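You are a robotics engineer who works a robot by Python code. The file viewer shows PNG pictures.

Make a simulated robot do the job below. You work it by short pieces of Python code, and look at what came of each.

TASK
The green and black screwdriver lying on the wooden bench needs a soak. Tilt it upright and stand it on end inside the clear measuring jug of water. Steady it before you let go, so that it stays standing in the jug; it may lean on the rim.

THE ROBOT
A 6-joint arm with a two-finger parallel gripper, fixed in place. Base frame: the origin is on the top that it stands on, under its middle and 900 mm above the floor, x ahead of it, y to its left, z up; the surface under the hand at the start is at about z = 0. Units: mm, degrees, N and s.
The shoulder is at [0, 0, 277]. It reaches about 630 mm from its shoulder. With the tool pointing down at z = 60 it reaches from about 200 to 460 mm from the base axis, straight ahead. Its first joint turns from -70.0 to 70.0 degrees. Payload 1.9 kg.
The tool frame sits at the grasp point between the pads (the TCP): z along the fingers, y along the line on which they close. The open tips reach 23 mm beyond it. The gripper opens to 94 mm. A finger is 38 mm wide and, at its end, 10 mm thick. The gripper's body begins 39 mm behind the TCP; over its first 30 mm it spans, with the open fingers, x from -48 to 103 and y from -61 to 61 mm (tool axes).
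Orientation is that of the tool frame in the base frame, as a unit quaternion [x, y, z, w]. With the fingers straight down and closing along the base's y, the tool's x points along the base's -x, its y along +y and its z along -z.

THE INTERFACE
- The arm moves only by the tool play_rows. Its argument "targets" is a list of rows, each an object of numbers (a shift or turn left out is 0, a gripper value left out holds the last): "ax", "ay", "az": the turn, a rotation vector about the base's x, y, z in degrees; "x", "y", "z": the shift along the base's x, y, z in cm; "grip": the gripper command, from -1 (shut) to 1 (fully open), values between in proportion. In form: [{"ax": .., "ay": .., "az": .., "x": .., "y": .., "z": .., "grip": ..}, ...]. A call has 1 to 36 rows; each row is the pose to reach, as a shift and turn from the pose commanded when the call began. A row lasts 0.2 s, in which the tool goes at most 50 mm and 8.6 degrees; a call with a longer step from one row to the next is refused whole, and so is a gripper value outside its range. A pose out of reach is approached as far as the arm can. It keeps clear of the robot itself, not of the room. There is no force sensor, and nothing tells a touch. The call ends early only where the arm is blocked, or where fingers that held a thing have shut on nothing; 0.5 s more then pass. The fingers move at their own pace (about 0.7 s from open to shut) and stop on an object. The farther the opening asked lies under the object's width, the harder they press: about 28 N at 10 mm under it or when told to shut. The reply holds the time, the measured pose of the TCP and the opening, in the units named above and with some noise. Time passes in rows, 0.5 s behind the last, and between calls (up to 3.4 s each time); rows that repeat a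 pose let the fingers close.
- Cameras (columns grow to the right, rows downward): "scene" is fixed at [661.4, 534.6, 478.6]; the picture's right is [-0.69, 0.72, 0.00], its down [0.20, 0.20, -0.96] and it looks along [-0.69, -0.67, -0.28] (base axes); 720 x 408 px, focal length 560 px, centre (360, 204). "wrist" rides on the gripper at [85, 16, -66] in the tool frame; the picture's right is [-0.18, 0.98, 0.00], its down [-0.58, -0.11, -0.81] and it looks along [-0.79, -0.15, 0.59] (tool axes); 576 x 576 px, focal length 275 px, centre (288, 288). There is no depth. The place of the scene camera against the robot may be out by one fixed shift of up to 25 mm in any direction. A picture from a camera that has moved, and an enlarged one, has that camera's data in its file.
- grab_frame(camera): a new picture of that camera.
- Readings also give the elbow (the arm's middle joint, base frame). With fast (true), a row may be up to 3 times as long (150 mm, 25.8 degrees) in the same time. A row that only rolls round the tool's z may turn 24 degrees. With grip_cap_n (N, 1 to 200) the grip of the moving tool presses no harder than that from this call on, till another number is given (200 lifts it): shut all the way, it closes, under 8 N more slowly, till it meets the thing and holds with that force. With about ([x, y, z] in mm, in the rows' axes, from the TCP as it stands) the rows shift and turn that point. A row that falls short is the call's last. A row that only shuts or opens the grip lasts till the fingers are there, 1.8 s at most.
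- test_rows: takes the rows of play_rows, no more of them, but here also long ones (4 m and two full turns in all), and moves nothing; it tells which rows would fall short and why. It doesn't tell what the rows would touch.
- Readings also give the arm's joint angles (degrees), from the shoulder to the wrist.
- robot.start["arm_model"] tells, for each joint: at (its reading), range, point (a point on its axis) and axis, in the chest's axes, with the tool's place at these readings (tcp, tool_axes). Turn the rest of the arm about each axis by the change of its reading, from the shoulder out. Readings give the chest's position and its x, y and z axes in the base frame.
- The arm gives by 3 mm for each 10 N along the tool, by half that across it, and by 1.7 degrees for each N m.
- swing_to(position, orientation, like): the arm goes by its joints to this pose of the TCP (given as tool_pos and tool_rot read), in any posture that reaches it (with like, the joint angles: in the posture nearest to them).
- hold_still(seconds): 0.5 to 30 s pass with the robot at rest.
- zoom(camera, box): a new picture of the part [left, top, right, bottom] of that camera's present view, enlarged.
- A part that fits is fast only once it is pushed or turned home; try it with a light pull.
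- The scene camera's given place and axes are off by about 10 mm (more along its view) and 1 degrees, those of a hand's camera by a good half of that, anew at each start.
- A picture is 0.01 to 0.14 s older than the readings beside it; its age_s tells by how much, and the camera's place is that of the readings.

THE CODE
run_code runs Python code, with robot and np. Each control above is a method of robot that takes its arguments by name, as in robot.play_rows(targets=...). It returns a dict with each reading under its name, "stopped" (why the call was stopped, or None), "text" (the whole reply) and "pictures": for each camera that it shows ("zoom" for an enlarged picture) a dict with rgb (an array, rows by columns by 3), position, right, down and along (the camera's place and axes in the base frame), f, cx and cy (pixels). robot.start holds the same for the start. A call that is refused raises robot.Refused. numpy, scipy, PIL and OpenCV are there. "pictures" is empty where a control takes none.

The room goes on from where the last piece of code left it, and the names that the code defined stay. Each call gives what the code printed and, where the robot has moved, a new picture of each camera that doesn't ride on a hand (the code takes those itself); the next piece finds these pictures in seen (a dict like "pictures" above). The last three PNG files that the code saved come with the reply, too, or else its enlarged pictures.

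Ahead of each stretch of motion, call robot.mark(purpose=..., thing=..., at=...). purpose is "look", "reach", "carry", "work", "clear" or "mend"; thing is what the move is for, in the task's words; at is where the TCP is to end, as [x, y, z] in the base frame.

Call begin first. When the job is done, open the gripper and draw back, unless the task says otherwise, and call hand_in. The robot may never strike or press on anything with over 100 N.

Request:
begin()

```text
The code runs in /workdir/runs/start0.
t: 0.0
tool_pos: [321.3, -0.3, 336.7]
tool_rot: [0.001, 1.0, 0.0, 0.0]
opening: 93.9
joint angles: [-0.1, 21.5, 0.0, 76.8, -30.0, 98.2, -29.9]
elbow: [116.4, 1.2, 505.6]
chest position: [-0.7, 0.2, 277.1]
chest axes: [[1.0, 0.0004, 0.0], [-0.0004, 1.0, 0.0], [0.0, 0.0, 1.0]]
at 0 s; pictures: scene
```

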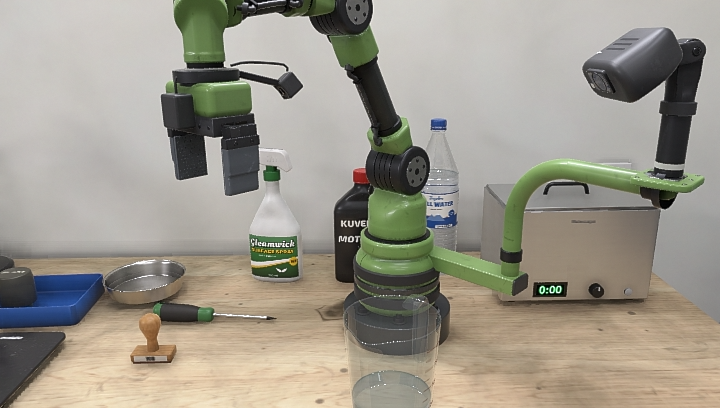

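```python
import pprint
from PIL import Image
s=robot.start
pprint.pprint({k:v for k,v in s.items() if k!='pictures'})
print({k:v for k,v in s['pictures']['scene'].items() if k!='rgb'})
w=robot.grab_frame(camera='wrist')
print({k:v for k,v in w['pictures']['wrist'].items() if k!='rgb'})
W0=w['pictures']['wrist']
Image.fromarray(W0['rgb']).resize((1152,1152),Image.LANCZOS).save('w0.png')
z=robot.zoom(camera='scene',box=[130,260,310,362]); Z1=z['pictures']['zoom']; Image.fromarray(Z1['rgb']).save('z1.png')
z=robot.zoom(camera='scene',box=[290,278,520,408]); Z2=z['pictures']['zoom']; Image.fromarray(Z2['rgb']).save('z2.png')
print({k:v for k,v in Z1.items() if k!='rgb'},Z1['rgb'].shape)
```

```text
{'arm_model': {'at': [-0.05, 21.48, 0.0, 76.76, -29.99, 98.18, -29.95],
               'axis': [[0.0, 0.0, -1.0],
                        [-0.0009, 1.0, 0.0],
                        [0.0, 0.0, 0.0],
                        [-0.0009, 1.0, 0.0],
                        [0.9897, 0.0009, -0.1434],
                        [0.4322, 0.7504, -0.5],
                        [0.0, 0.0002, -1.0]],
               'point': [[0.0, 0.0, -107.0],
                         [0.0, 0.0, 0.0],
                         [28.3, 0.0, 71.9],
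                         [117.0, 0.1, 230.8],
                         [184.6, 0.2, 245.6],
                         [320.8, 0.3, 225.9],
                         [320.8, 0.3, 165.9]],
               'range': [[-68.0, 68.0],
                         [-84.0, 118.0],
                         [0.0, 0.0],
                         [2.0, 147.0],
                         [-164.0, 164.0],
                         [-164.0, 164.0],
                         [-172.0, 172.0]],
               'slides': [False, False, False, False, False, False, False],
               'tcp': [320.8, 0.3, 58.9],
               'tool_axes': [[-1.0, -0.0001, 0.0],
                             [-0.0001, 1.0, 0.0002],
                             [0.0, 0.0002, -1.0]]},
 'chest axes': [[1.0, 0.0004, 0.0], [-0.0004, 1.0, 0.0], [0.0, 0.0, 1.0]],
 'chest position': [-0.7, 0.2, 277.1],
 'elbow': [116.4, 1.2, 505.6],
 'joint angles': [-0.1, 21.5, 0.0, 76.8, -30.0, 98.2, -29.9],
 'opening': 93.9,
 'stopped': None,
 't': 0.0,
 'text': 't: 0.0\n'
         'tool_pos: [321.3, -0.3, 336.7]\n'
         'tool_rot: [0.001, 1.0, 0.0, 0.0]\n'
         'opening: 93.9\n'
         'joint angles: [-0.1, 21.5, 0.0, 76.8, -30.0, 98.2, -29.9]\n'
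         'elbow: [116.4, 1.2, 505.6]\n'
         'chest position: [-0.7, 0.2, 277.1]\n'
         'chest axes: [[1.0, 0.0004, 0.0], [-0.0004, 1.0, 0.0], [0.0, 0.0, '
         '1.0]]',
 'tool_pos': [321.3, -0.3, 336.7],
 'tool_rot': [0.001, 1.0, 0.0, 0.0]}
{'position': array([661.4, 534.6, 478.6]), 'right': array([-0.694,  0.72 ,  0.   ]), 'down': array([ 0.2044,  0.197 , -0.9589]), 'along': array([-0.6904, -0.6654, -0.2838]), 'f': 560.5, 'cx': 360.0, 'cy': 204.0, 'age_s': 0.034}
{'position': array([235.7,  15.6, 402.3]), 'right': array([0.1819, 0.9833, 0.    ]), 'down': array([ 0.5817, -0.1076,  0.8063]), 'along': array([ 0.7928, -0.1466, -0.5915]), 'f': 275.2, 'cx': 288.0, 'cy': 288.0, 'age_s': 0.043}
{'position': array([661.4, 534.6, 478.6]), 'right': array([-0.694,  0.72 ,  0.   ]), 'down': array([ 0.2044,  0.197 , -0.9589]), 'along': array([-0.6904, -0.6654, -0.2838]), 'f': 2241.9, 'cx': 920.0, 'cy': -224.0, 'age_s': 0.034} (408, 720, 3)
at 0 s; pictures: w0.png, z1.png, z2.png
```

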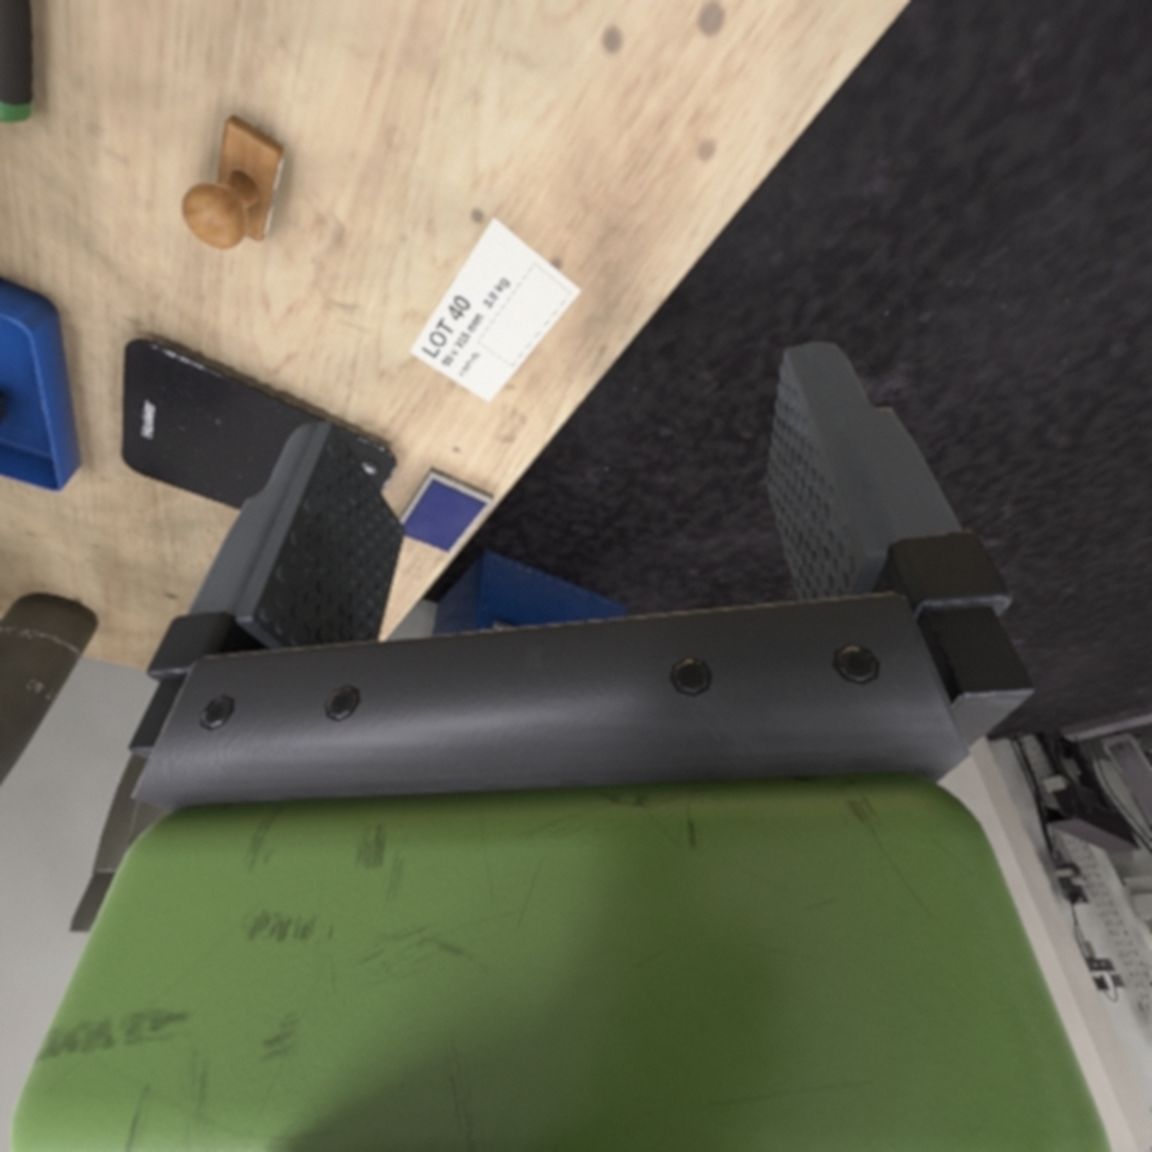

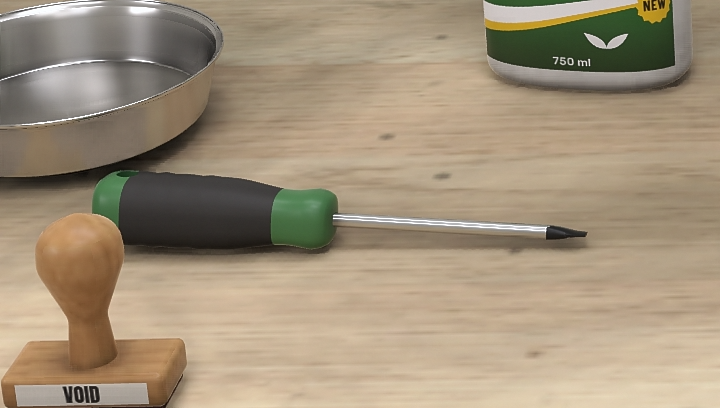

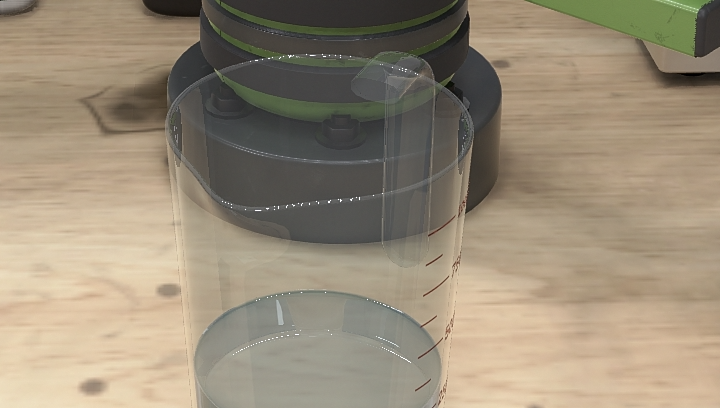

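```python
def ray(c,u,v):
    d=np.array(c['along'])+np.array(c['right'])*(u-c['cx'])/c['f']+np.array(c['down'])*(v-c['cy'])/c['f']
    return np.array(c['position']),d/np.linalg.norm(d)
def onz(c,u,v,z):
    p,d=ray(c,u,v); return p+d*(z-p[2])/d[2]
def proj(c,P):
    q=np.array(P)-c['position']; zz=q@c['along']
    return np.stack([c['cx']+c['f']*(q@c['right'])/zz,c['cy']+c['f']*(q@c['down'])/zz],-1)
def tri(rs):
    A=np.zeros((3,3));b=np.zeros(3)
    for p,d in rs:
        M=np.eye(3)-np.outer(d,d);A+=M;b+=M@p
    x=np.linalg.solve(A,b)
    return x,[np.linalg.norm(np.cross(x-p,d)) for p,d in rs]
np.set_printoptions(precision=2,suppress=True)
S0=s['pictures']['scene']
print('butt',onz(Z1,93,207,14),'neck',onz(Z1,337,218,13),'tip',onz(Z1,588,234,12))
print('butt wrist',onz(W0,6,60,14))
print('stamp top',tri([ray(Z1,80,250),ray(W0,107,107)]))
print('stamp corner',onz(Z1,185,340,18),onz(W0,116,58,18))
for z in (120,140,160,180,200):
    a=onz(Z2,166,125,z);b=onz(Z2,473,125,z);c=onz(Z2,320,54,z);d=onz(Z2,340,201,z)
    print(z,a,b,np.linalg.norm(a-b),(a+b)/2,c,d,np.linalg.norm(c-d))
print(proj(S0,[[0,0,0],[321.3,-.3,336.7],[321.3,52,313.7],[321.3,-52,313.7],[0,0,277]]))
z=robot.zoom(camera='scene',box=[120,80,340,205]); Z3=z['pictures']['zoom']; Image.fromarray(Z3['rgb']).save('z3.png')
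Image.fromarray(S0['rgb']).resize((1440,816),Image.LANCZOS).save('s0.png')
```

```text
butt [ 269.29 -351.76   14.  ] neck [ 198.97 -266.72   13.  ] tip [ 130.43 -177.2    12.  ]
butt wrist [ 274.07 -312.75   14.  ]
stamp top (array([ 330.36, -210.11,   65.17]), [np.float64(9.494692247376802), np.float64(9.494692247376694)])
stamp corner [ 300.44 -212.74   18.  ] [ 294.3  -188.26   18.  ]
120 [190.43  49.16 120.  ] [ 99.35 143.64 120.  ] 131.22766778662606 [144.89  96.4  120.  ] [ 92.36  51.36 120.  ] [186.69 143.11 120.  ] 131.5935168532618
140 [216.69  76.23 140.  ] [130.7  165.44 140.  ] 123.90877945496807 [173.7  120.84 140.  ] [124.1   78.31 140.  ] [213.16 164.95 140.  ] 124.2542242234089
160 [242.96 103.31 160.  ] [162.05 187.25 160.  ] 116.58989112331024 [202.5  145.28 160.  ] [155.83 105.26 160.  ] [239.64 186.78 160.  ] 116.91493159355612
180 [269.23 130.38 180.  ] [193.39 209.05 180.  ] 109.27100279165234 [231.31 169.72 180.  ] [187.57 132.21 180.  ] [266.11 208.62 180.  ] 109.57563896370318
200 [295.49 157.45 200.  ] [224.74 230.86 200.  ] 101.95211445999438 [260.12 194.16 200.  ] [219.31 159.16 200.  ] [292.59 230.45 200.  ] 102.23634633385032
[[403.8  333.12]
 [227.56 169.51]
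 [256.36 197.99]
 [204.58 181.52]
 [407.76 173.58]]
at 0 s; pictures: z3.png, s0.png
```

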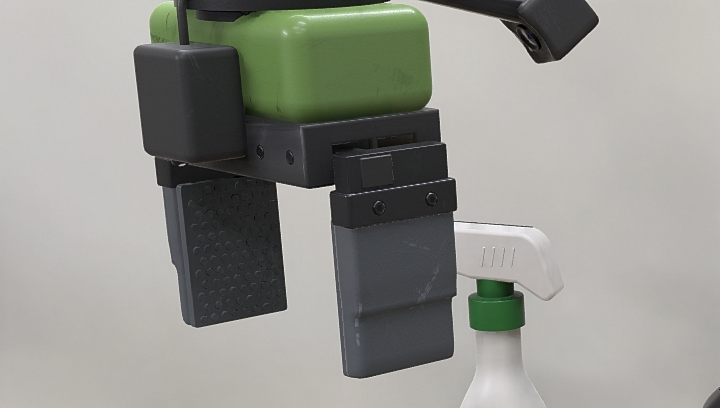

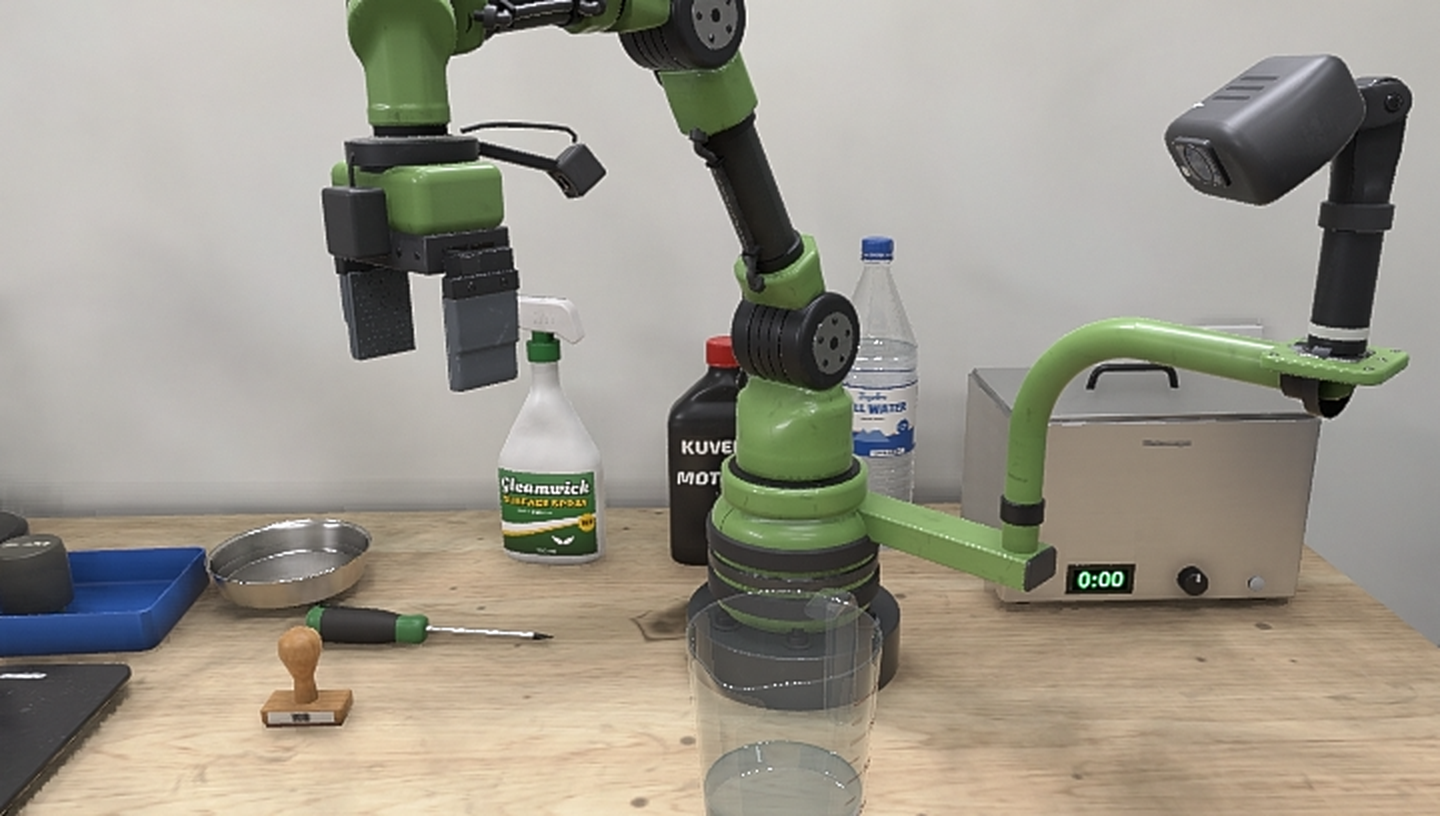

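```python
def zm(box,name,cam='scene',up=2):
    z=robot.zoom(camera=cam,box=box)['pictures']['zoom']
    im=Image.fromarray(z['rgb']); im.resize((im.width*up,im.height*up),Image.LANCZOS).save(name); return z
Za=zm([332,286,452,354],'za.png')
Zb=zm([332,340,452,408],'zb.png')
Zc=zm([155,132,275,200],'zc.png')
for z in (Za,Zb,Zc): print(z['f'],z['cx'],z['cy'],z['rgb'].shape)
```

```text
3362.9 168.0 -492.0 (408, 720, 3)
3362.9 168.0 -816.0 (408, 720, 3)
3362.9 1230.0 432.0 (408, 720, 3)
at 0 s; pictures: za.png, zb.png, zc.png
```

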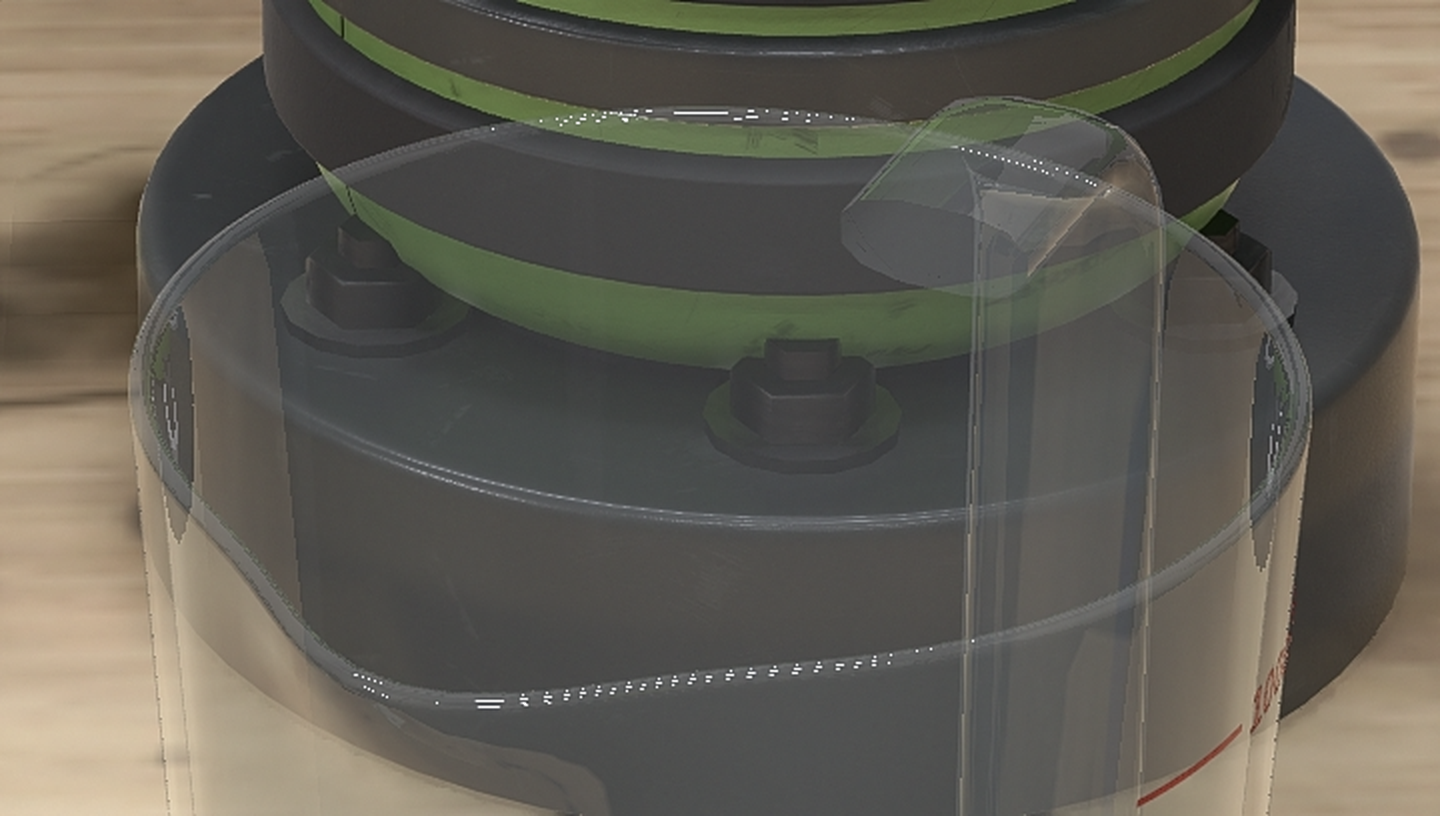

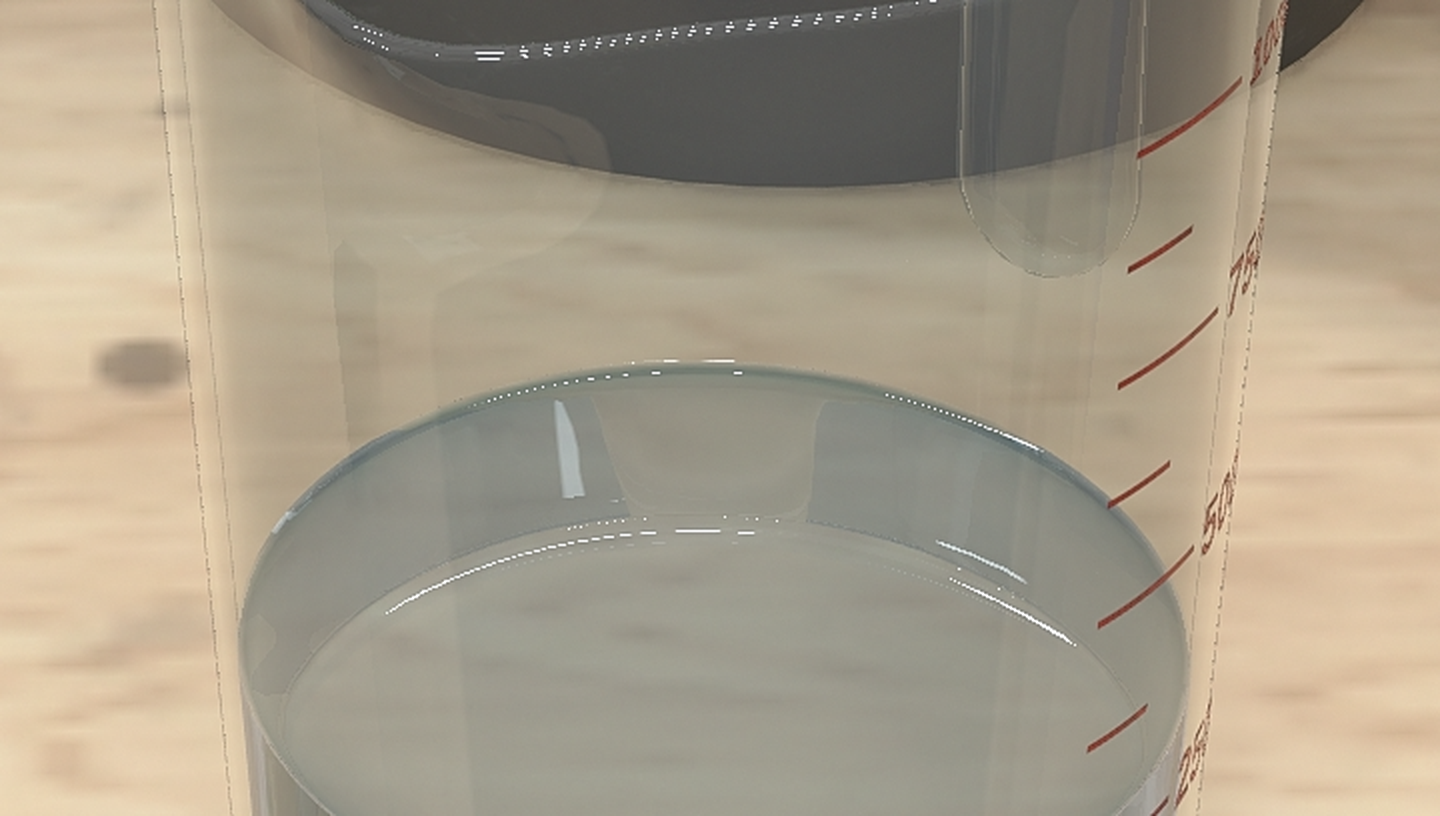

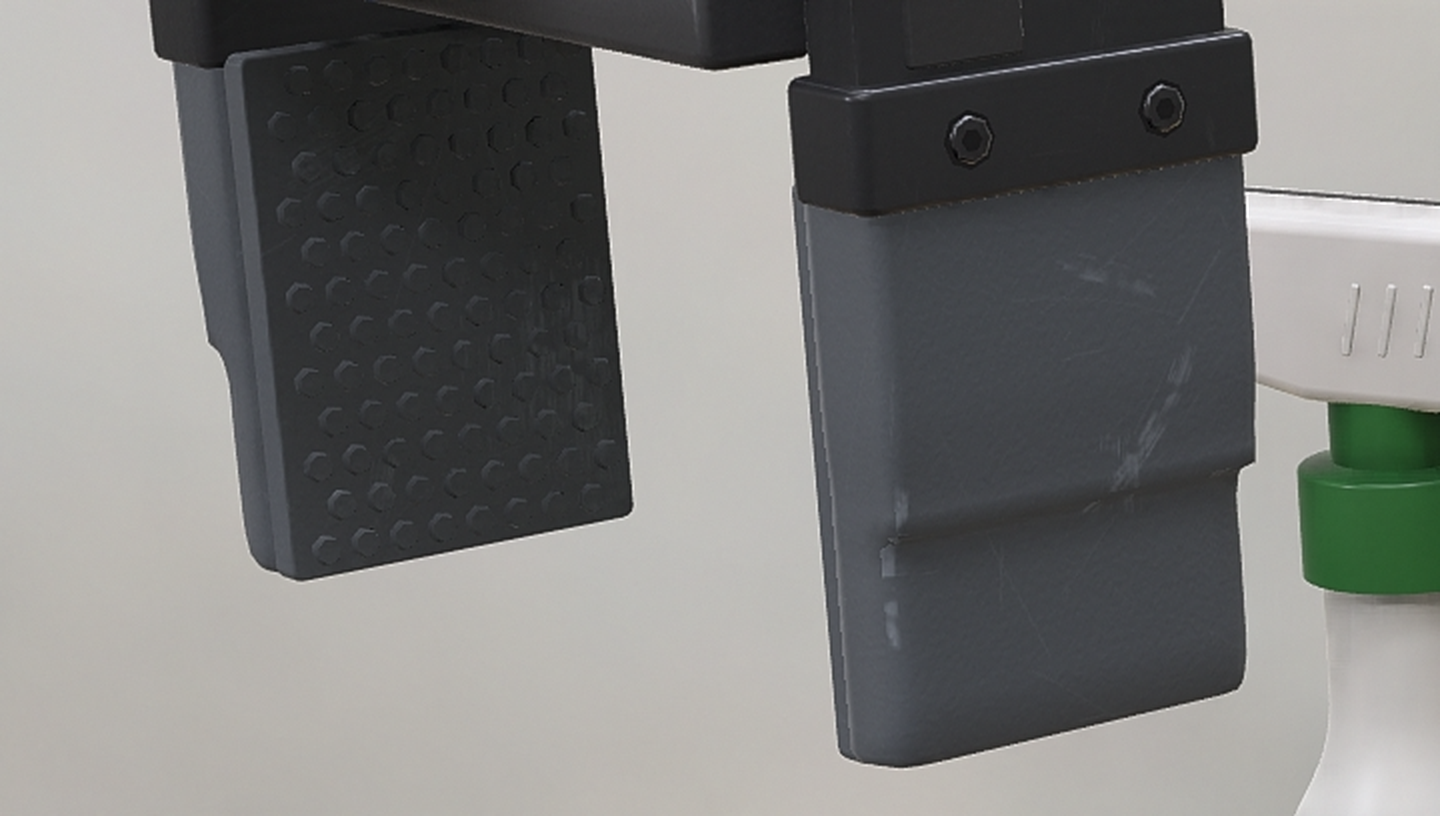

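```python
Zd=zm([0,272,240,408],'zd.png')
Ze=zm([180,272,420,408],'ze.png')
Zw=zm([0,0,288,288],'zw.png',cam='wrist')
for z in (Zd,Ze,Zw): print(z['f'],z['cx'],z['cy'],z['rgb'].shape)
```

```text
1681.5 1080.0 -204.0 (408, 720, 3)
1681.5 540.0 -204.0 (408, 720, 3)
550.4 576.0 576.0 (576, 576, 3)
at 0 s; pictures: zd.png, ze.png, zw.png
```

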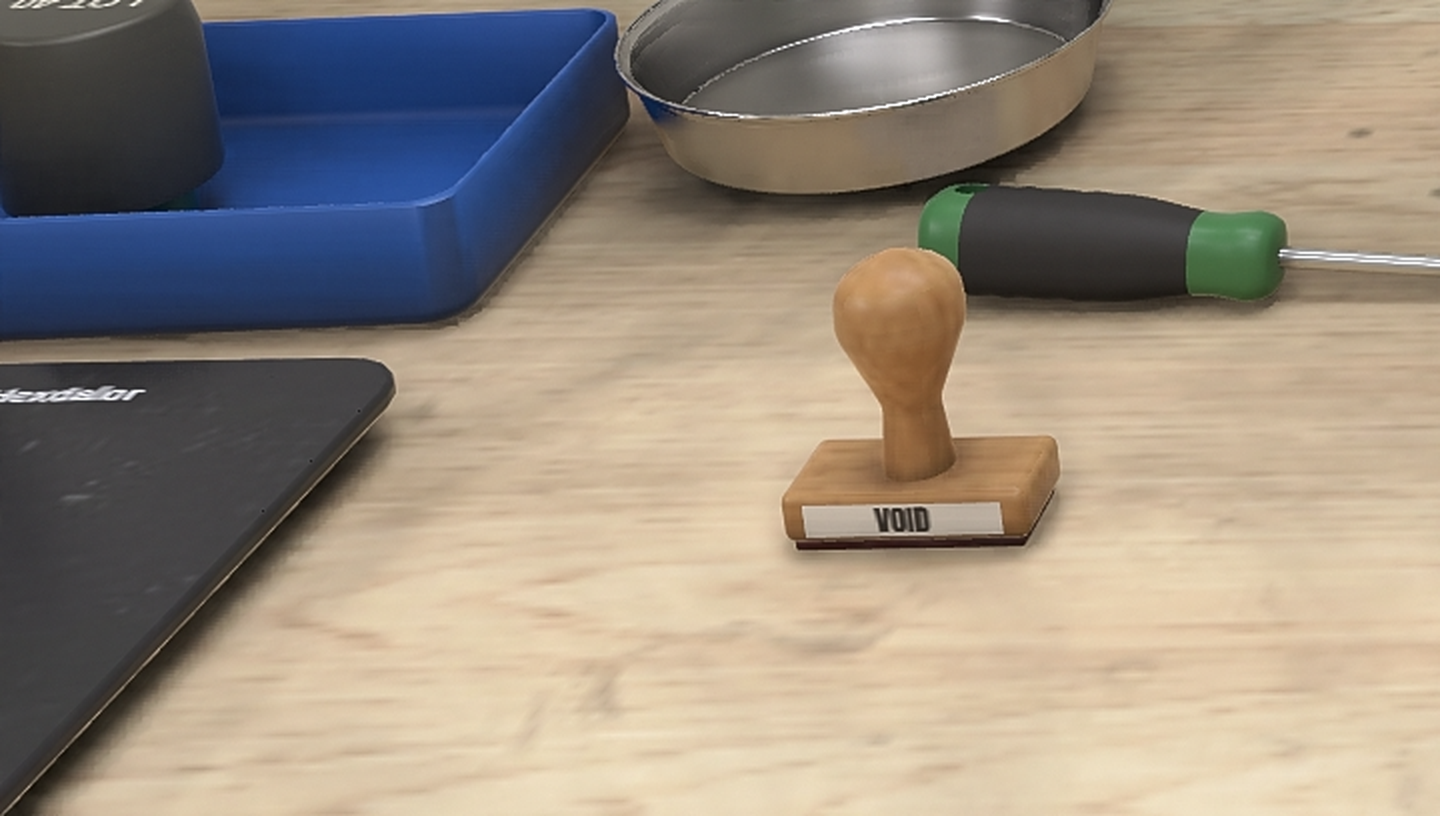

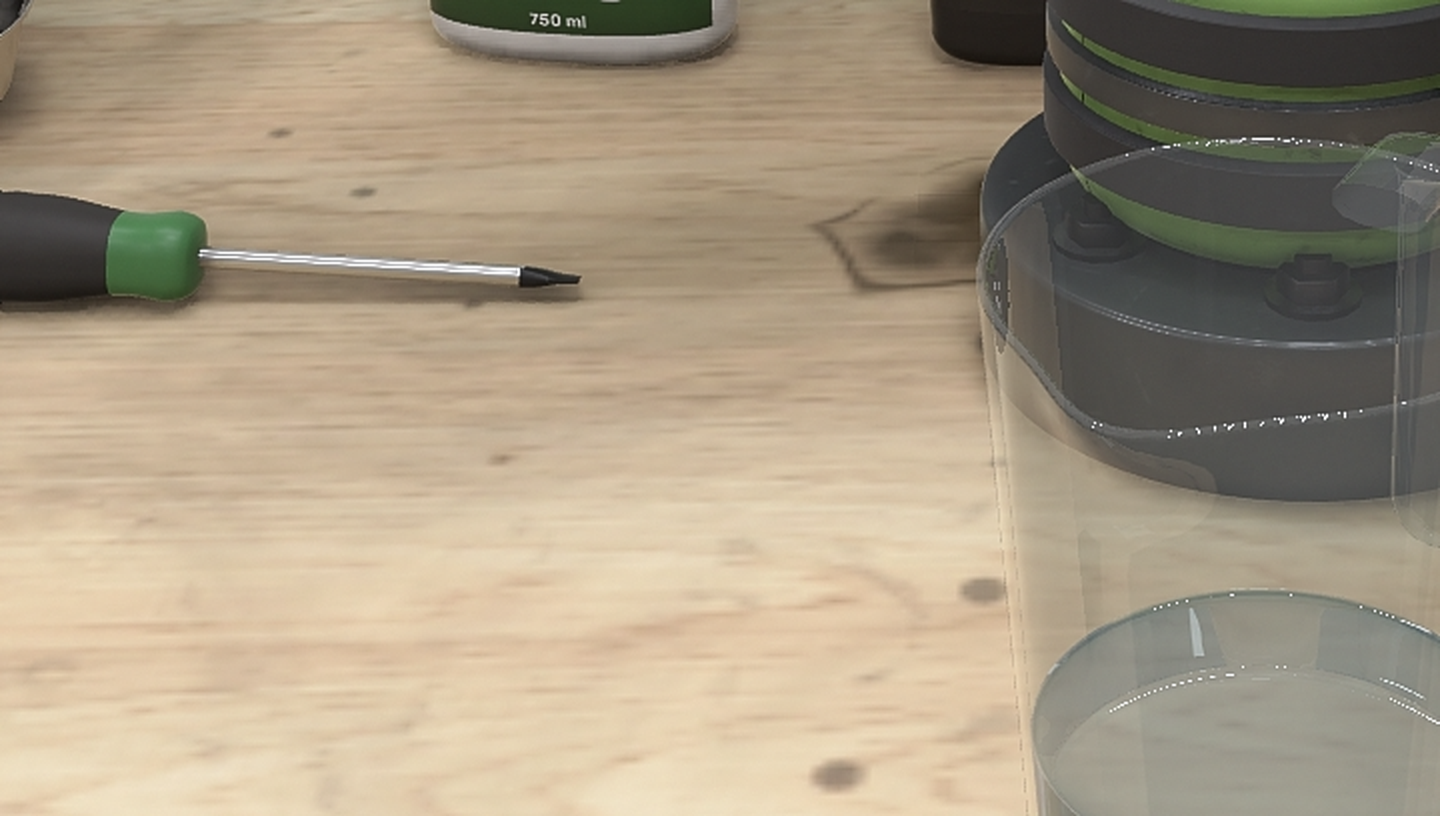

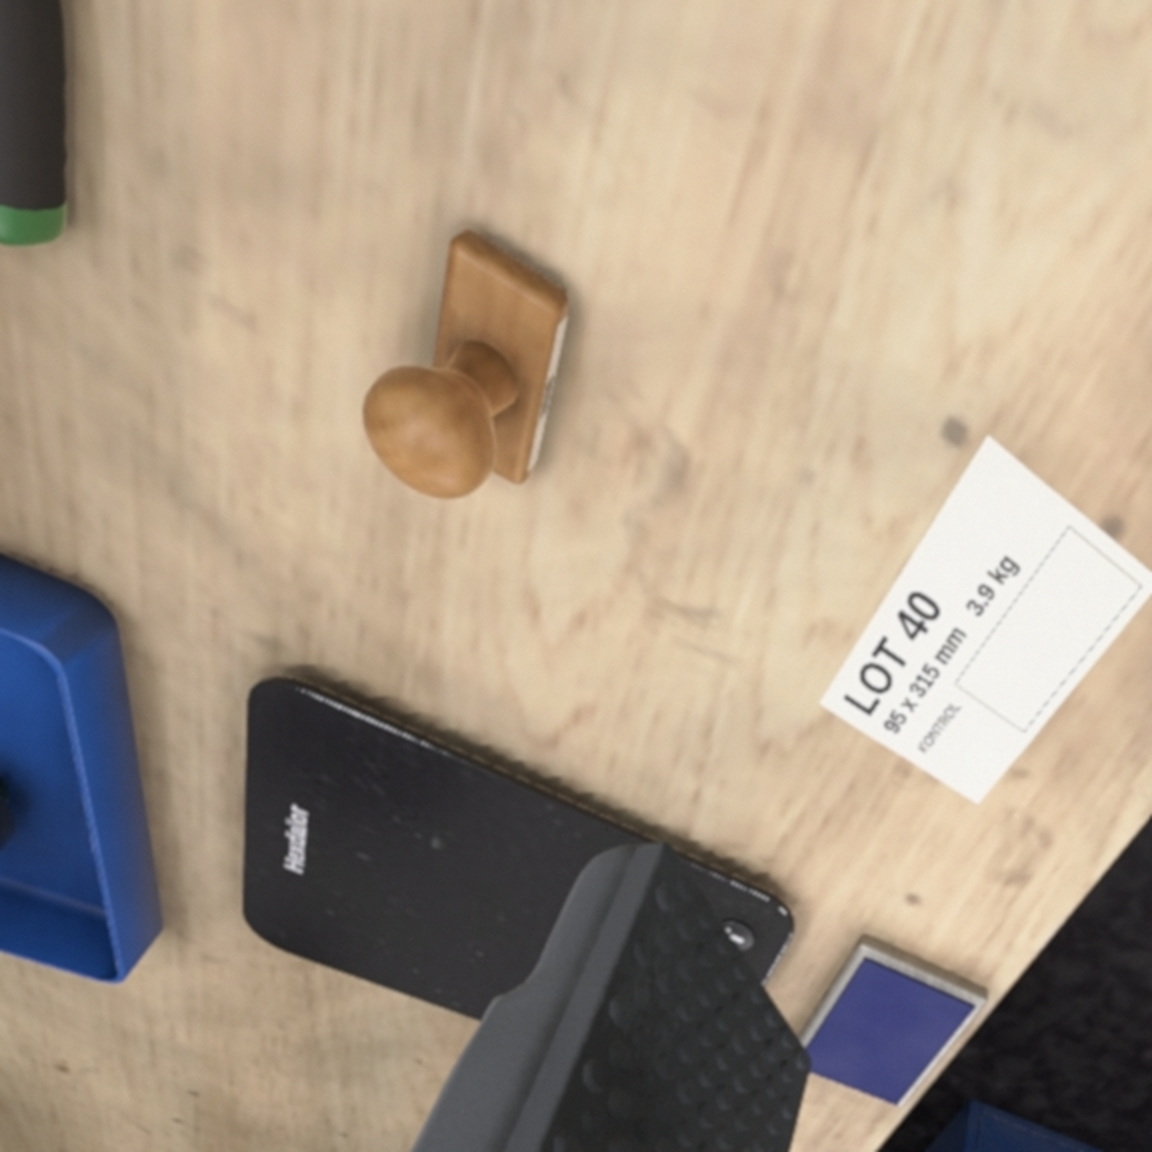

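```python
from scipy.spatial.transform import Rotation as R
from scipy.optimize import least_squares
import cv2
def ortho(c):
    M=np.array([c['right'],c['down'],c['along']]).T
    U,_,Vt=np.linalg.svd(M); return U@Vt
def adjS(c,p):
    M=R.from_rotvec(np.radians(p[3:6])).as_matrix()@ortho(c)
    d=dict(c); d['position']=np.array(c['position'])+p[:3]; d['right'],d['down'],d['along']=M.T; return d
def adjW(c,p):
    M0=ortho(c); M=M0@R.from_rotvec(np.radians(p[3:6])).as_matrix()
    d=dict(c); d['position']=np.array(c['position'])+M0@p[:3]; d['right'],d['down'],d['along']=M.T; return d
def rs(c,P,uv,f0): return (proj(c,P)-np.array(uv))*f0/c['f']
T0=np.array([320.8,0.0,336.3])
known=[(Zc,(298/2,581/2),T0+[18.5,-47,-23]),(Zc,(634/2,514/2),T0+[-18.5,-47,-23]),(Zc,(840/2,757/2),T0+[18.5,47,-23])]
knownW=[(Zw,(663/2,843/2),T0+[-18.5,-47,-23]),(Zw,(812/2,1055/2),T0+[18.5,-47,-23]),(W0,(784/2,349/2),T0+[-18.5,47,-23]),(W0,(766/2,482/2),T0+[18.5,47,-23])]
basepts=[(Zb,p) for p in [(800,187),(610,172),(960,178),(400,118),(1282,70),(1360,2)]]+[(Za,p) for p in [(200,620),(300,712),(1385,622)]]
corr=[((Zd,(899,305)),(Zw,(429,431)),None),((Zd,(1053,437)),(Zw,(458,236)),None),((Zd,(1020,488)),(Zw,(558,303)),None),((Zd,(785,495)),(Zw,(520,480)),None),
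((Zd,(143,393)),(Zw,(298,806)),(8,5)),((Zd,(72,497)),(Zw,(436,843)),(8,5))]
def res(x):
    ps,pw,Rb=x[:6],x[6:12],x[12]; r=[]
    r+=list(ps[:3]/15)+list(ps[3:]/0.7)+list(pw[:3]/4)+list(pw[3:]/0.45)
    for c,uv,P in known: r+=list(rs(adjS(c,ps),P,uv,560)/0.7)
    for c,uv,P in knownW: r+=list(rs(adjW(c,pw),P,uv,275)/2)
    for c,uv in basepts:
        P=onz(adjS(c,ps),uv[0]/2,uv[1]/2,0); r.append((np.hypot(P[0],P[1])-Rb)/0.7)
    for i,((c,uv),(c2,uv2),zp) in enumerate(corr):
        P=x[13+3*i:16+3*i]
        r+=list(rs(adjS(c,ps),P,np.array(uv)/2,560)/0.7)+list(rs(adjW(c2,pw),P,np.array(uv2)/2,275)/1)
        if zp: r.append((P[2]-zp[0])/zp[1])
    return np.array(r)
x0=np.r_[np.zeros(12),90,np.concatenate([onz(c,uv[0]/2,uv[1]/2,20) for (c,uv),_,_ in corr])]
o=least_squares(res,x0); print(o.x[:13]); print(o.x[13:].reshape(-1,3)); print(o.fun)
print(np.sqrt(np.diag(np.linalg.inv(o.jac.T@o.jac)))[:13])
ps,pw=o.x[:6],o.x[6:12]
c=adjS(Z1,ps)
print('butt',onz(c,93,207,15),'neck',onz(c,334,218,14),'tip',onz(c,588,234,12))
print('butt wrist',onz(adjW(Zw,pw),10,118,15))
def top(c,z=0,xr=(50,600),yr=(-450,300),sc=1.5):
    xs=np.arange(xr[1],xr[0],-1/sc); ys=np.arange(yr[1],yr[0],-1/sc)
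    Y,X=np.meshgrid(ys,xs); P=np.stack([X,Y,np.full_like(X,z)],-1)
    uv=(proj(c,P)-0.5).astype(np.float32)
    return cv2.remap(c['rgb'],uv[...,0],uv[...,1],cv2.INTER_CUBIC)
Image.fromarray(top(adjS(S0,ps))).save('t1.png');Image.fromarray(top(adjW(W0,pw))).save('t2.png')
```

```text
[-14.82  15.48  -0.93   0.1   -0.64   0.42   3.67   6.99  -4.11  -0.15
  -0.21  -0.02  87.82]
[[ 328.99 -208.62   60.06]
 [ 298.68 -195.4    14.47]
 [ 317.82 -176.08   16.37]
 [ 359.47 -218.8    14.81]
 [ 456.42 -393.84   13.97]
 [ 484.79 -349.99   14.01]]
[-0.99  1.03 -0.06  0.14 -0.92  0.59  0.92  1.75 -1.03 -0.33 -0.47 -0.03
  0.56 -0.37  0.37 -0.4  -0.69  0.39  0.15 -0.28 -0.05  0.84  0.2  -0.62
  0.28  0.71 -0.32  0.09 -0.21  1.12 -0.49 -0.2  -0.93  0.07  0.86  0.
  0.   -0.    0.    0.4   0.17 -0.21  0.37  0.39  0.17 -0.22  0.39  0.13
  0.07 -0.08  0.17 -0.35  0.    0.05 -0.77  1.19 -0.19  0.14 -0.08 -0.48
  1.2 ]
[2.02 4.91 2.95 0.28 0.12 0.28 1.04 0.9  1.08 0.32 0.37 0.29 0.81]
butt [ 272.46 -323.54   15.  ] neck [ 204.21 -240.3    14.  ] tip [ 134.93 -152.56   12.  ]
butt wrist [ 275.32 -317.59   15.  ]
at 0 s; pictures: t1.png, t2.png
```

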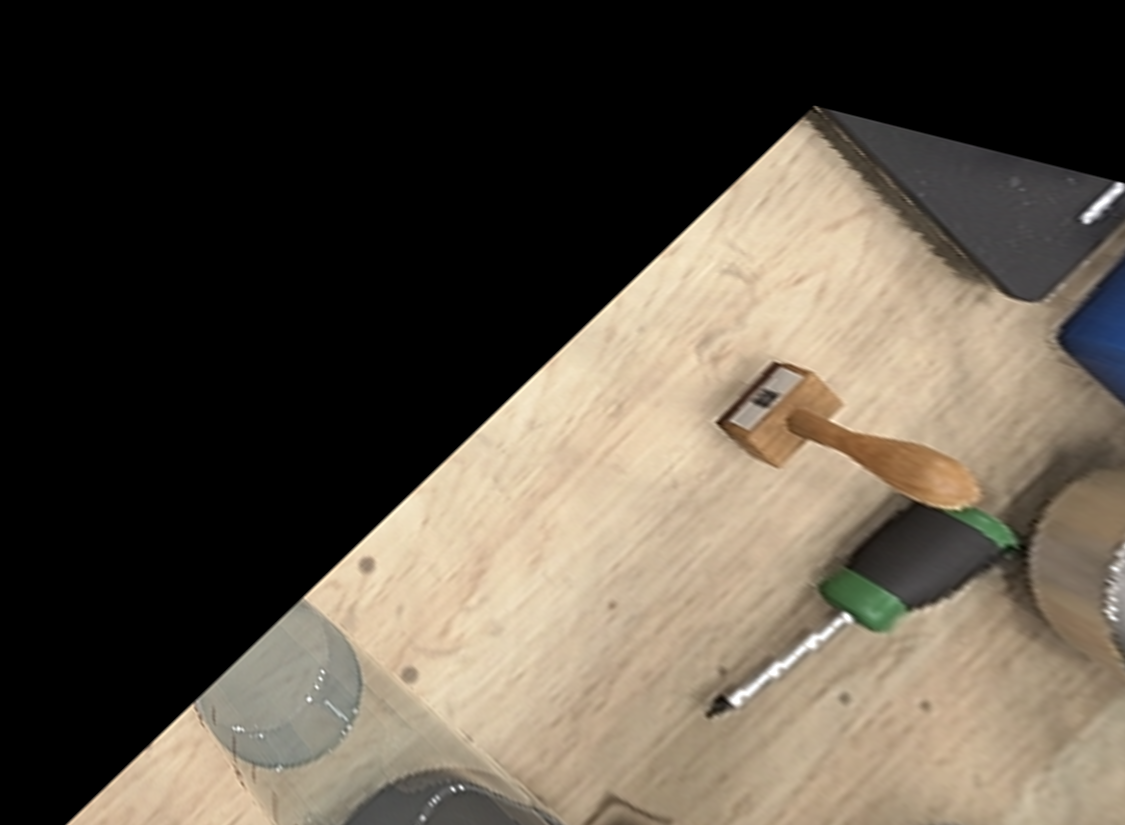

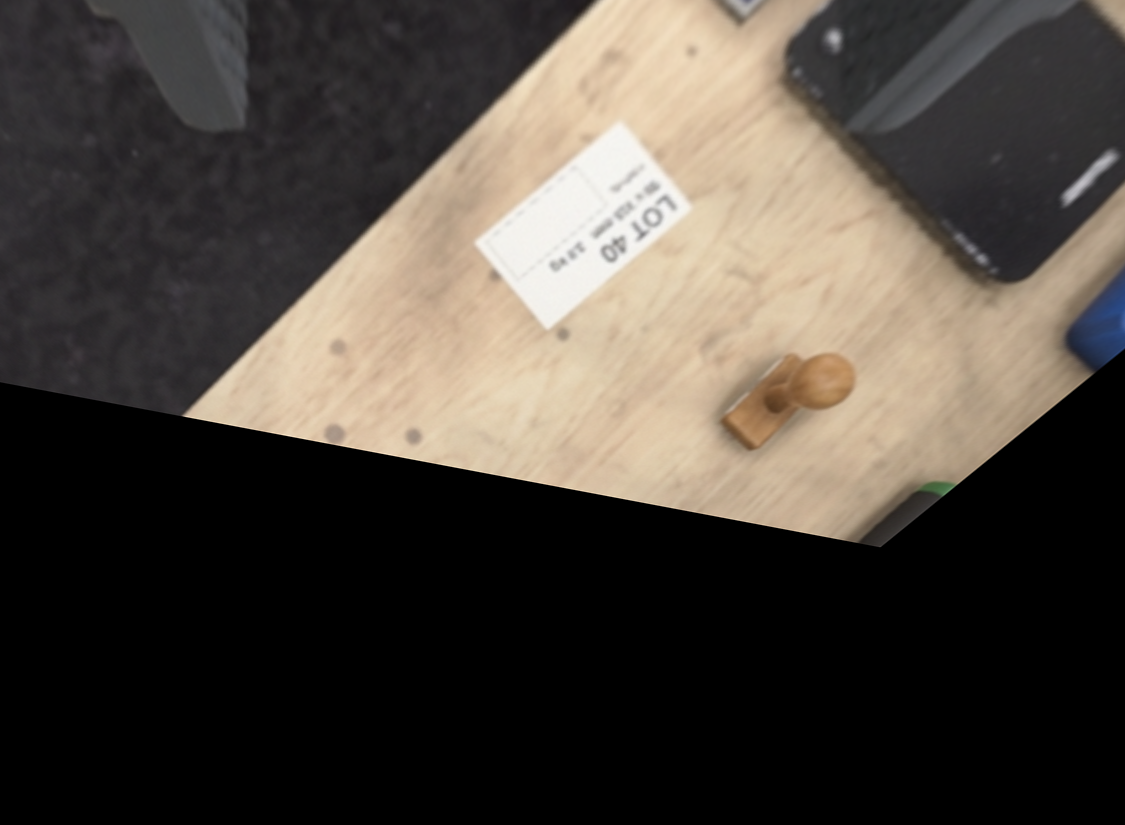

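```python
def circ(c,pts,z):
    P=np.array([onz(c,u/2,v/2,z)[:2] for u,v in pts])
    o=least_squares(lambda q:np.hypot(*(P-q[:2]).T)-q[2],np.r_[P.mean(0),50]); return o.x,np.abs(o.fun).max()
rimp=[(128,385),(1312,400),(700,107),(400,147),(250,213),(1240,250),(1200,572),(1100,620),(160,295)]
watp=[(238,640),(720,362),(1190,660),(330,815),(1115,815),(400,430),(1040,450)]
botp=[(720,517),(281,715),(1150,735),(450,562),(350,620),(1080,625),(900,535)]
for z in (130,140,150,160,170): print('rim',z,circ(adjS(Za,ps),rimp,z))
for z in (30,40,50,60,70): print('water',z,circ(adjS(Zb,ps),watp,z))
for z in (0,5,10,20,30): print('bot',z,circ(adjS(Zb,ps),botp,z))
marks=[(1138,156),(1128,271),(1118,387),(1109,506),(1098,627),(1087,751)]
for zr in (140,150,160,170):
    (cx,cy,rr),_=circ(adjS(Za,ps),rimp,zr)
    zw=min(np.arange(0,100,.5),key=lambda z:np.linalg.norm(circ(adjS(Zb,ps),watp,z)[0][:2]-[cx,cy])); rw=circ(adjS(Zb,ps),watp,zw)[0][2]
    rin=lambda z: rw+(rr-2.5-rw)*(z-zw)/(zr-zw)
    zs=[]
    for u,v in marks:
        for z in np.arange(200,0,-.1):
            P=onz(adjS(Zb,ps),u/2,v/2,z) if z==200 else P0+dd*(z-P0[2])/dd[2]
            if z==200: P0,dd=ray(adjS(Zb,ps),u/2,v/2)
            if np.hypot(P[0]-cx,P[1]-cy)<rin(z)+2: zs.append(z);break
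    zz=np.linspace(zs[-1],zs[0],50)
    print(zr,cx,cy,rr,'water',zw,rw,'marks',np.array(zs),'vol625',np.mean(np.pi*rin(zz)**2)*(zs[0]-zs[-1])/1000,'vol375',np.mean(np.pi*rin(np.linspace(3,zs[-1]))**2)*(zs[-1]-3)/1000,'rbot',rin(3))
```

```text
rim 130 (array([159.71, 128.41,  62.68]), np.float64(1.33262128882955))
rim 140 (array([173.71, 140.54,  60.87]), np.float64(1.2942912787627634))
rim 150 (array([187.71, 152.67,  59.07]), np.float64(1.2559612683125394))
rim 160 (array([201.72, 164.8 ,  57.27]), np.float64(1.2176312564117637))
rim 170 (array([215.72, 176.93,  55.47]), np.float64(1.1793012452823461))
water 30 (array([173.99, 140.78,  51.07]), np.float64(0.4525554372864704))
water 40 (array([184.55, 149.92,  49.93]), np.float64(0.44244631759358555))
water 50 (array([195.1 , 159.06,  48.79]), np.float64(0.432337197555249))
water 60 (array([205.66, 168.21,  47.65]), np.float64(0.4222280786200372))
water 70 (array([216.22, 177.35,  46.51]), np.float64(0.41211895859434833))
bot 0 (array([161.75, 131.51,  50.41]), np.float64(1.1860815192225616))
bot 5 (array([166.82, 135.89,  49.88]), np.float64(1.1736662499533494))
bot 10 (array([171.9 , 140.27,  49.35]), np.float64(1.1612509815906478))
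bot 20 (array([182.05, 149.03,  48.3 ]), np.float64(1.1364204383786856))
bot 30 (array([192.2 , 157.8 ,  47.24]), np.float64(1.111589901867113))
140 173.70988565682327 140.53988968453416 60.8735360181785 water 29.5 51.12786202723615 marks [116.  102.6  88.9  74.6  59.9  44.6] vol625 665.6779983981808 vol375 336.73969505835834 rbot 49.39021170361649
150 187.71385035573306 152.66839387474178 59.07078621046756 water 43.0 49.587764684456886 marks [126.7 113.7 100.4  86.5  72.3  57.5] vol625 606.2751874691982 vol375 407.19004586288713 rbot 46.97728934763047
160 201.71781505257835 164.79689806442306 57.26803640248073 water 56.5 48.04766734167367 marks [137.4 124.8 111.9  98.5  84.7  70.3] vol625 551.2698090048495 vol375 462.61556419134774 rbot 44.57385338270577
170 215.72177975054376 176.9254022544221 55.46528659464744 water 69.5 46.564610641369015 marks [148.1 135.9 123.5 110.5  97.1  83.3] vol625 499.2521886983929 vol375 508.84338743290016 rbot 42.329337498154935
at 0 s; pictures: none, as the robot has not moved
```

```python
am=s['arm_model']; AT=np.array(am['at']); AX=np.array(am['axis']); PT=np.array(am['point']); RG=np.array(am['range'])
CH=np.array([0,0,277.]); TA=np.array(am['tool_axes']).T; act=[0,1,3,4,5,6]
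def fk(q,pts=False):
    Rm=np.eye(3);t=np.zeros(3);J=[]
    for i in range(7):
        J.append(Rm@PT[i]+t+CH)
        if i==2: continue
        a=AX[i]/np.linalg.norm(AX[i]); Ri=R.from_rotvec(a*np.radians(q[i]-AT[i])).as_matrix()
        t=t+Rm@(PT[i]-Ri@PT[i]); Rm=Rm@Ri
    out=(Rm@np.array(am['tcp'])+t+CH,Rm@TA)
    return out+(np.array(J),) if pts else out
def ik(p,M,q0,lim=True):
    def f(x):
        q=np.zeros(7);q[act]=x;pp,MM=fk(q)
        return np.r_[pp-p,200*R.from_matrix(MM@M.T).as_rotvec()]
    x0=np.array(q0,float)[act]
    if lim: o=least_squares(f,np.clip(x0,RG[act,0]+.01,RG[act,1]-.01),bounds=(RG[act,0],RG[act,1]),max_nfev=60)
    else: o=least_squares(f,x0,max_nfev=60)
    q=np.zeros(7);q[act]=o.x;return q,np.linalg.norm(o.fun)
butt=np.array([273,-321,15.]);tip=np.array([135,-152,12.]);u=tip-butt;u[2]=0;u/=np.linalg.norm(u);up=np.array([0,0,1.])
def graspM(u,beta,sgn=1):
    b=np.radians(beta); z=-up*np.cos(b)+u*np.sin(b); x=sgn*(-u*np.cos(b)-up*np.sin(b)); return np.array([x,np.cross(z,x),z]).T
def placeM(yaw,pitch,sgn=1):
    h=np.array([np.cos(np.radians(yaw)),np.sin(np.radians(yaw)),0]);b=np.radians(pitch)
    z=h*np.cos(b)-up*np.sin(b);x=sgn*(up*np.cos(b)+h*np.sin(b));return np.array([x,np.cross(z,x),z]).T
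G=butt+u*33;G[2]=27
for sgn in (1,-1):
  for beta in (0,10,15,20,25):
    print(sgn,beta,ik(G,graspM(u,beta,sgn),[50,70,0,50,-30,60,150 if sgn==1 else -30]))
rng=np.random.default_rng(0)
for sgn in (1,):
 for pitch in (0,15,30):
  for yaw in (90,105,120,135,150,170):
    sols=[]
    for k in range(7):
        q,e=ik(np.array([182,148,185.])+placeM(yaw,0)[:,2]*(-50 if pitch==0 else 50),placeM(yaw,pitch,sgn),[0,60,0,110,rng.uniform(-160,160),rng.uniform(-160,160),rng.uniform(-160,160)])
        if e<.5 and not any(np.abs(q-t).max()<2 for t in sols): sols.append(q)
    print(sgn,pitch,yaw,[t.round().tolist() for t in sols])
```

```text
1 0 (array([ 49.53,  69.66,   0.  ,  74.45, -10.79,  41.67, 170.47]), np.float64(1.8378040967586351e-10))
1 10 (array([ 49.61,  75.97,   0.  ,  58.47, -17.47,  65.11, 163.29]), np.float64(2.933039829146054e-13))
1 15 (array([ 49.65,  80.53,   0.  ,  48.  , -21.93,  78.52, 158.72]), np.float64(3.0759209243591046e-13))
1 20 (array([ 49.69,  87.24,   0.  ,  33.08, -28.44,  95.42, 152.14]), np.float64(1.9465197902228265e-11))
1 25 (array([ 49.72,  96.65,   0.  ,  12.27, -38.72, 116.89, 141.83]), np.float64(5.2877068875546644))
-1 0 (array([ 49.52,  69.66,   0.  ,  74.45, -10.79,  41.67,  -9.53]), np.float64(1.6062688037395766e-13))
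-1 10 (array([ 49.61,  75.97,   0.  ,  58.47, -17.47,  65.11, -16.7 ]), np.float64(2.488521973231466e-13))
-1 15 (array([ 49.65,  80.53,   0.  ,  48.  , -21.92,  78.52, -21.28]), np.float64(1.6226997862544148e-13))
-1 20 (array([ 49.68,  87.24,   0.  ,  33.07, -28.44,  95.42, -27.85]), np.float64(4.052549242633184e-12))
-1 25 (array([ 49.71,  96.65,   0.  ,  12.27, -38.72, 116.89, -38.16]), np.float64(5.288304874667474))
1 0 90 [[21.0, 60.0, 0.0, 138.0, -79.0, -101.0, -166.0], [21.0, 60.0, 0.0, 138.0, 39.0, 101.0, -48.0]]
1 0 105 [[14.0, 59.0, 0.0, 124.0, 26.0, 107.0, -37.0]]
1 0 120 [[8.0, 61.0, 0.0, 110.0, 13.0, 118.0, -32.0], [8.0, 61.0, 0.0, 110.0, -88.0, -118.0, -133.0]]
1 0 135 [[1.0, 64.0, 0.0, 95.0, -2.0, 132.0, -34.0]]
1 0 150 [[-6.0, 69.0, 0.0, 81.0, -23.0, 151.0, -44.0]]
1 0 170 []
1 15 90 [[-11.0, 48.0, 0.0, 145.0, 77.0, 93.0, -41.0]]
1 15 105 [[-11.0, 48.0, 0.0, 137.0, 61.0, 89.0, -31.0], [-11.0, 48.0, 0.0, 137.0, -67.0, -89.0, -159.0]]
1 15 120 [[-12.0, 49.0, 0.0, 129.0, 45.0, 90.0, -24.0]]
1 15 135 [[-15.0, 50.0, 0.0, 121.0, 29.0, 96.0, -21.0], [-15.0, 50.0, 0.0, 121.0, -93.0, -96.0, -143.0]]
1 15 150 [[-18.0, 52.0, 0.0, 113.0, -102.0, -103.0, -137.0], [-18.0, 52.0, 0.0, 113.0, 14.0, 103.0, -21.0]]
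1 15 170 [[-24.0, 54.0, 0.0, 105.0, -5.0, 113.0, -26.0], [-24.0, 54.0, 0.0, 105.0, -110.0, -113.0, -131.0]]
1 30 90 [[-16.0, 36.0, 0.0, 146.0, 87.0, 71.0, -21.0], [-16.0, 36.0, 0.0, 146.0, -53.0, -71.0, -162.0]]
1 30 105 [[-15.0, 37.0, 0.0, 139.0, 68.0, 71.0, -14.0], [-15.0, 37.0, 0.0, 139.0, -73.0, -71.0, -155.0]]
1 30 120 [[-16.0, 38.0, 0.0, 131.0, -89.0, -74.0, -148.0], [-16.0, 38.0, 0.0, 131.0, 50.0, 74.0, -10.0]]
1 30 135 [[-18.0, 40.0, 0.0, 124.0, 34.0, 80.0, -8.0]]
1 30 150 [[-21.0, 42.0, 0.0, 118.0, 19.0, 87.0, -10.0], [-21.0, 42.0, 0.0, 118.0, -110.0, -87.0, -139.0]]
1 30 170 [[-26.0, 45.0, 0.0, 111.0, 1.0, 97.0, -15.0], [-26.0, 45.0, 0.0, 111.0, -120.0, -97.0, -136.0]]
at 0 s; pictures: none, as the robot has not moved
```

```python
def prof(n,a=0.18):
    t=np.linspace(0,1,2001); v=np.minimum(1,np.minimum(t/a,(1-t)/a)); v=np.sin(v*np.pi/2)**1.5; c=np.cumsum(v); c=(c-c[0])/(c[-1]-c[0])
    return np.interp(np.arange(1,n+1)/n,t,c)
cmdP=np.array([320.8,0.0,336.3]); cmdM=np.diag([-1.,1,-1])
def mkrows(poses,grips=None):
    rows=[];pp,MM=cmdP,cmdM;mx=[0,0]
    for i,(p,M) in enumerate(poses):
        rv=np.degrees(R.from_matrix(M@cmdM.T).as_rotvec());d=(p-cmdP)/10
        r=dict(x=d[0],y=d[1],z=d[2],ax=rv[0],ay=rv[1],az=rv[2]); r={k:float(v) for k,v in r.items()}
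        if grips is not None and grips[i] is not None: r['grip']=float(grips[i])
        mx=[max(mx[0],np.linalg.norm(p-pp)),max(mx[1],np.degrees(R.from_matrix(M@MM.T).magnitude()))];pp,MM=p,M
        rows.append(r)
    print('max step',np.array(mx)); return rows
Mg=graspM(u,8); G=butt+u*29; G[2]=28.5
Pre=G-90*Mg[:,2]
q1,e=ik(Pre,Mg,[50,70,0,50,-30,60,150]);print(Pre,q1,e)
poses=[fk(AT+(q1-AT)*t) for t in prof(33,0.15)]
print(np.array([p for p,_ in poses])[::4])
rows=mkrows(poses)
print(robot.test_rows(targets=rows)['text'])
```

```text
[ 262.58 -308.24  117.62] [ 49.64  64.19   0.    57.08 -22.19  78.84 158.7 ] 3.3205315245540945e-13
[[ 321.16   -0.41  335.47]
 [ 333.4   -28.34  318.68]
 [ 344.99  -72.25  292.26]
 [ 348.5  -118.5   263.74]
 [ 343.46 -165.43  233.34]
 [ 329.81 -211.28  201.31]
 [ 307.81 -254.31  167.9 ]
 [ 278.32 -292.63  133.59]
 [ 262.58 -308.24  117.62]]
max step [14.94  8.09]
would fall short: row 25, 26, 27, 28, 29, 30, 31, 32, 33 (row 25: joint 6 at its end (1 is at the shoulder); short by 3.0 mm and 67.0 degrees; another posture of the arm reaches the last pose)
at 0 s; pictures: scene
```

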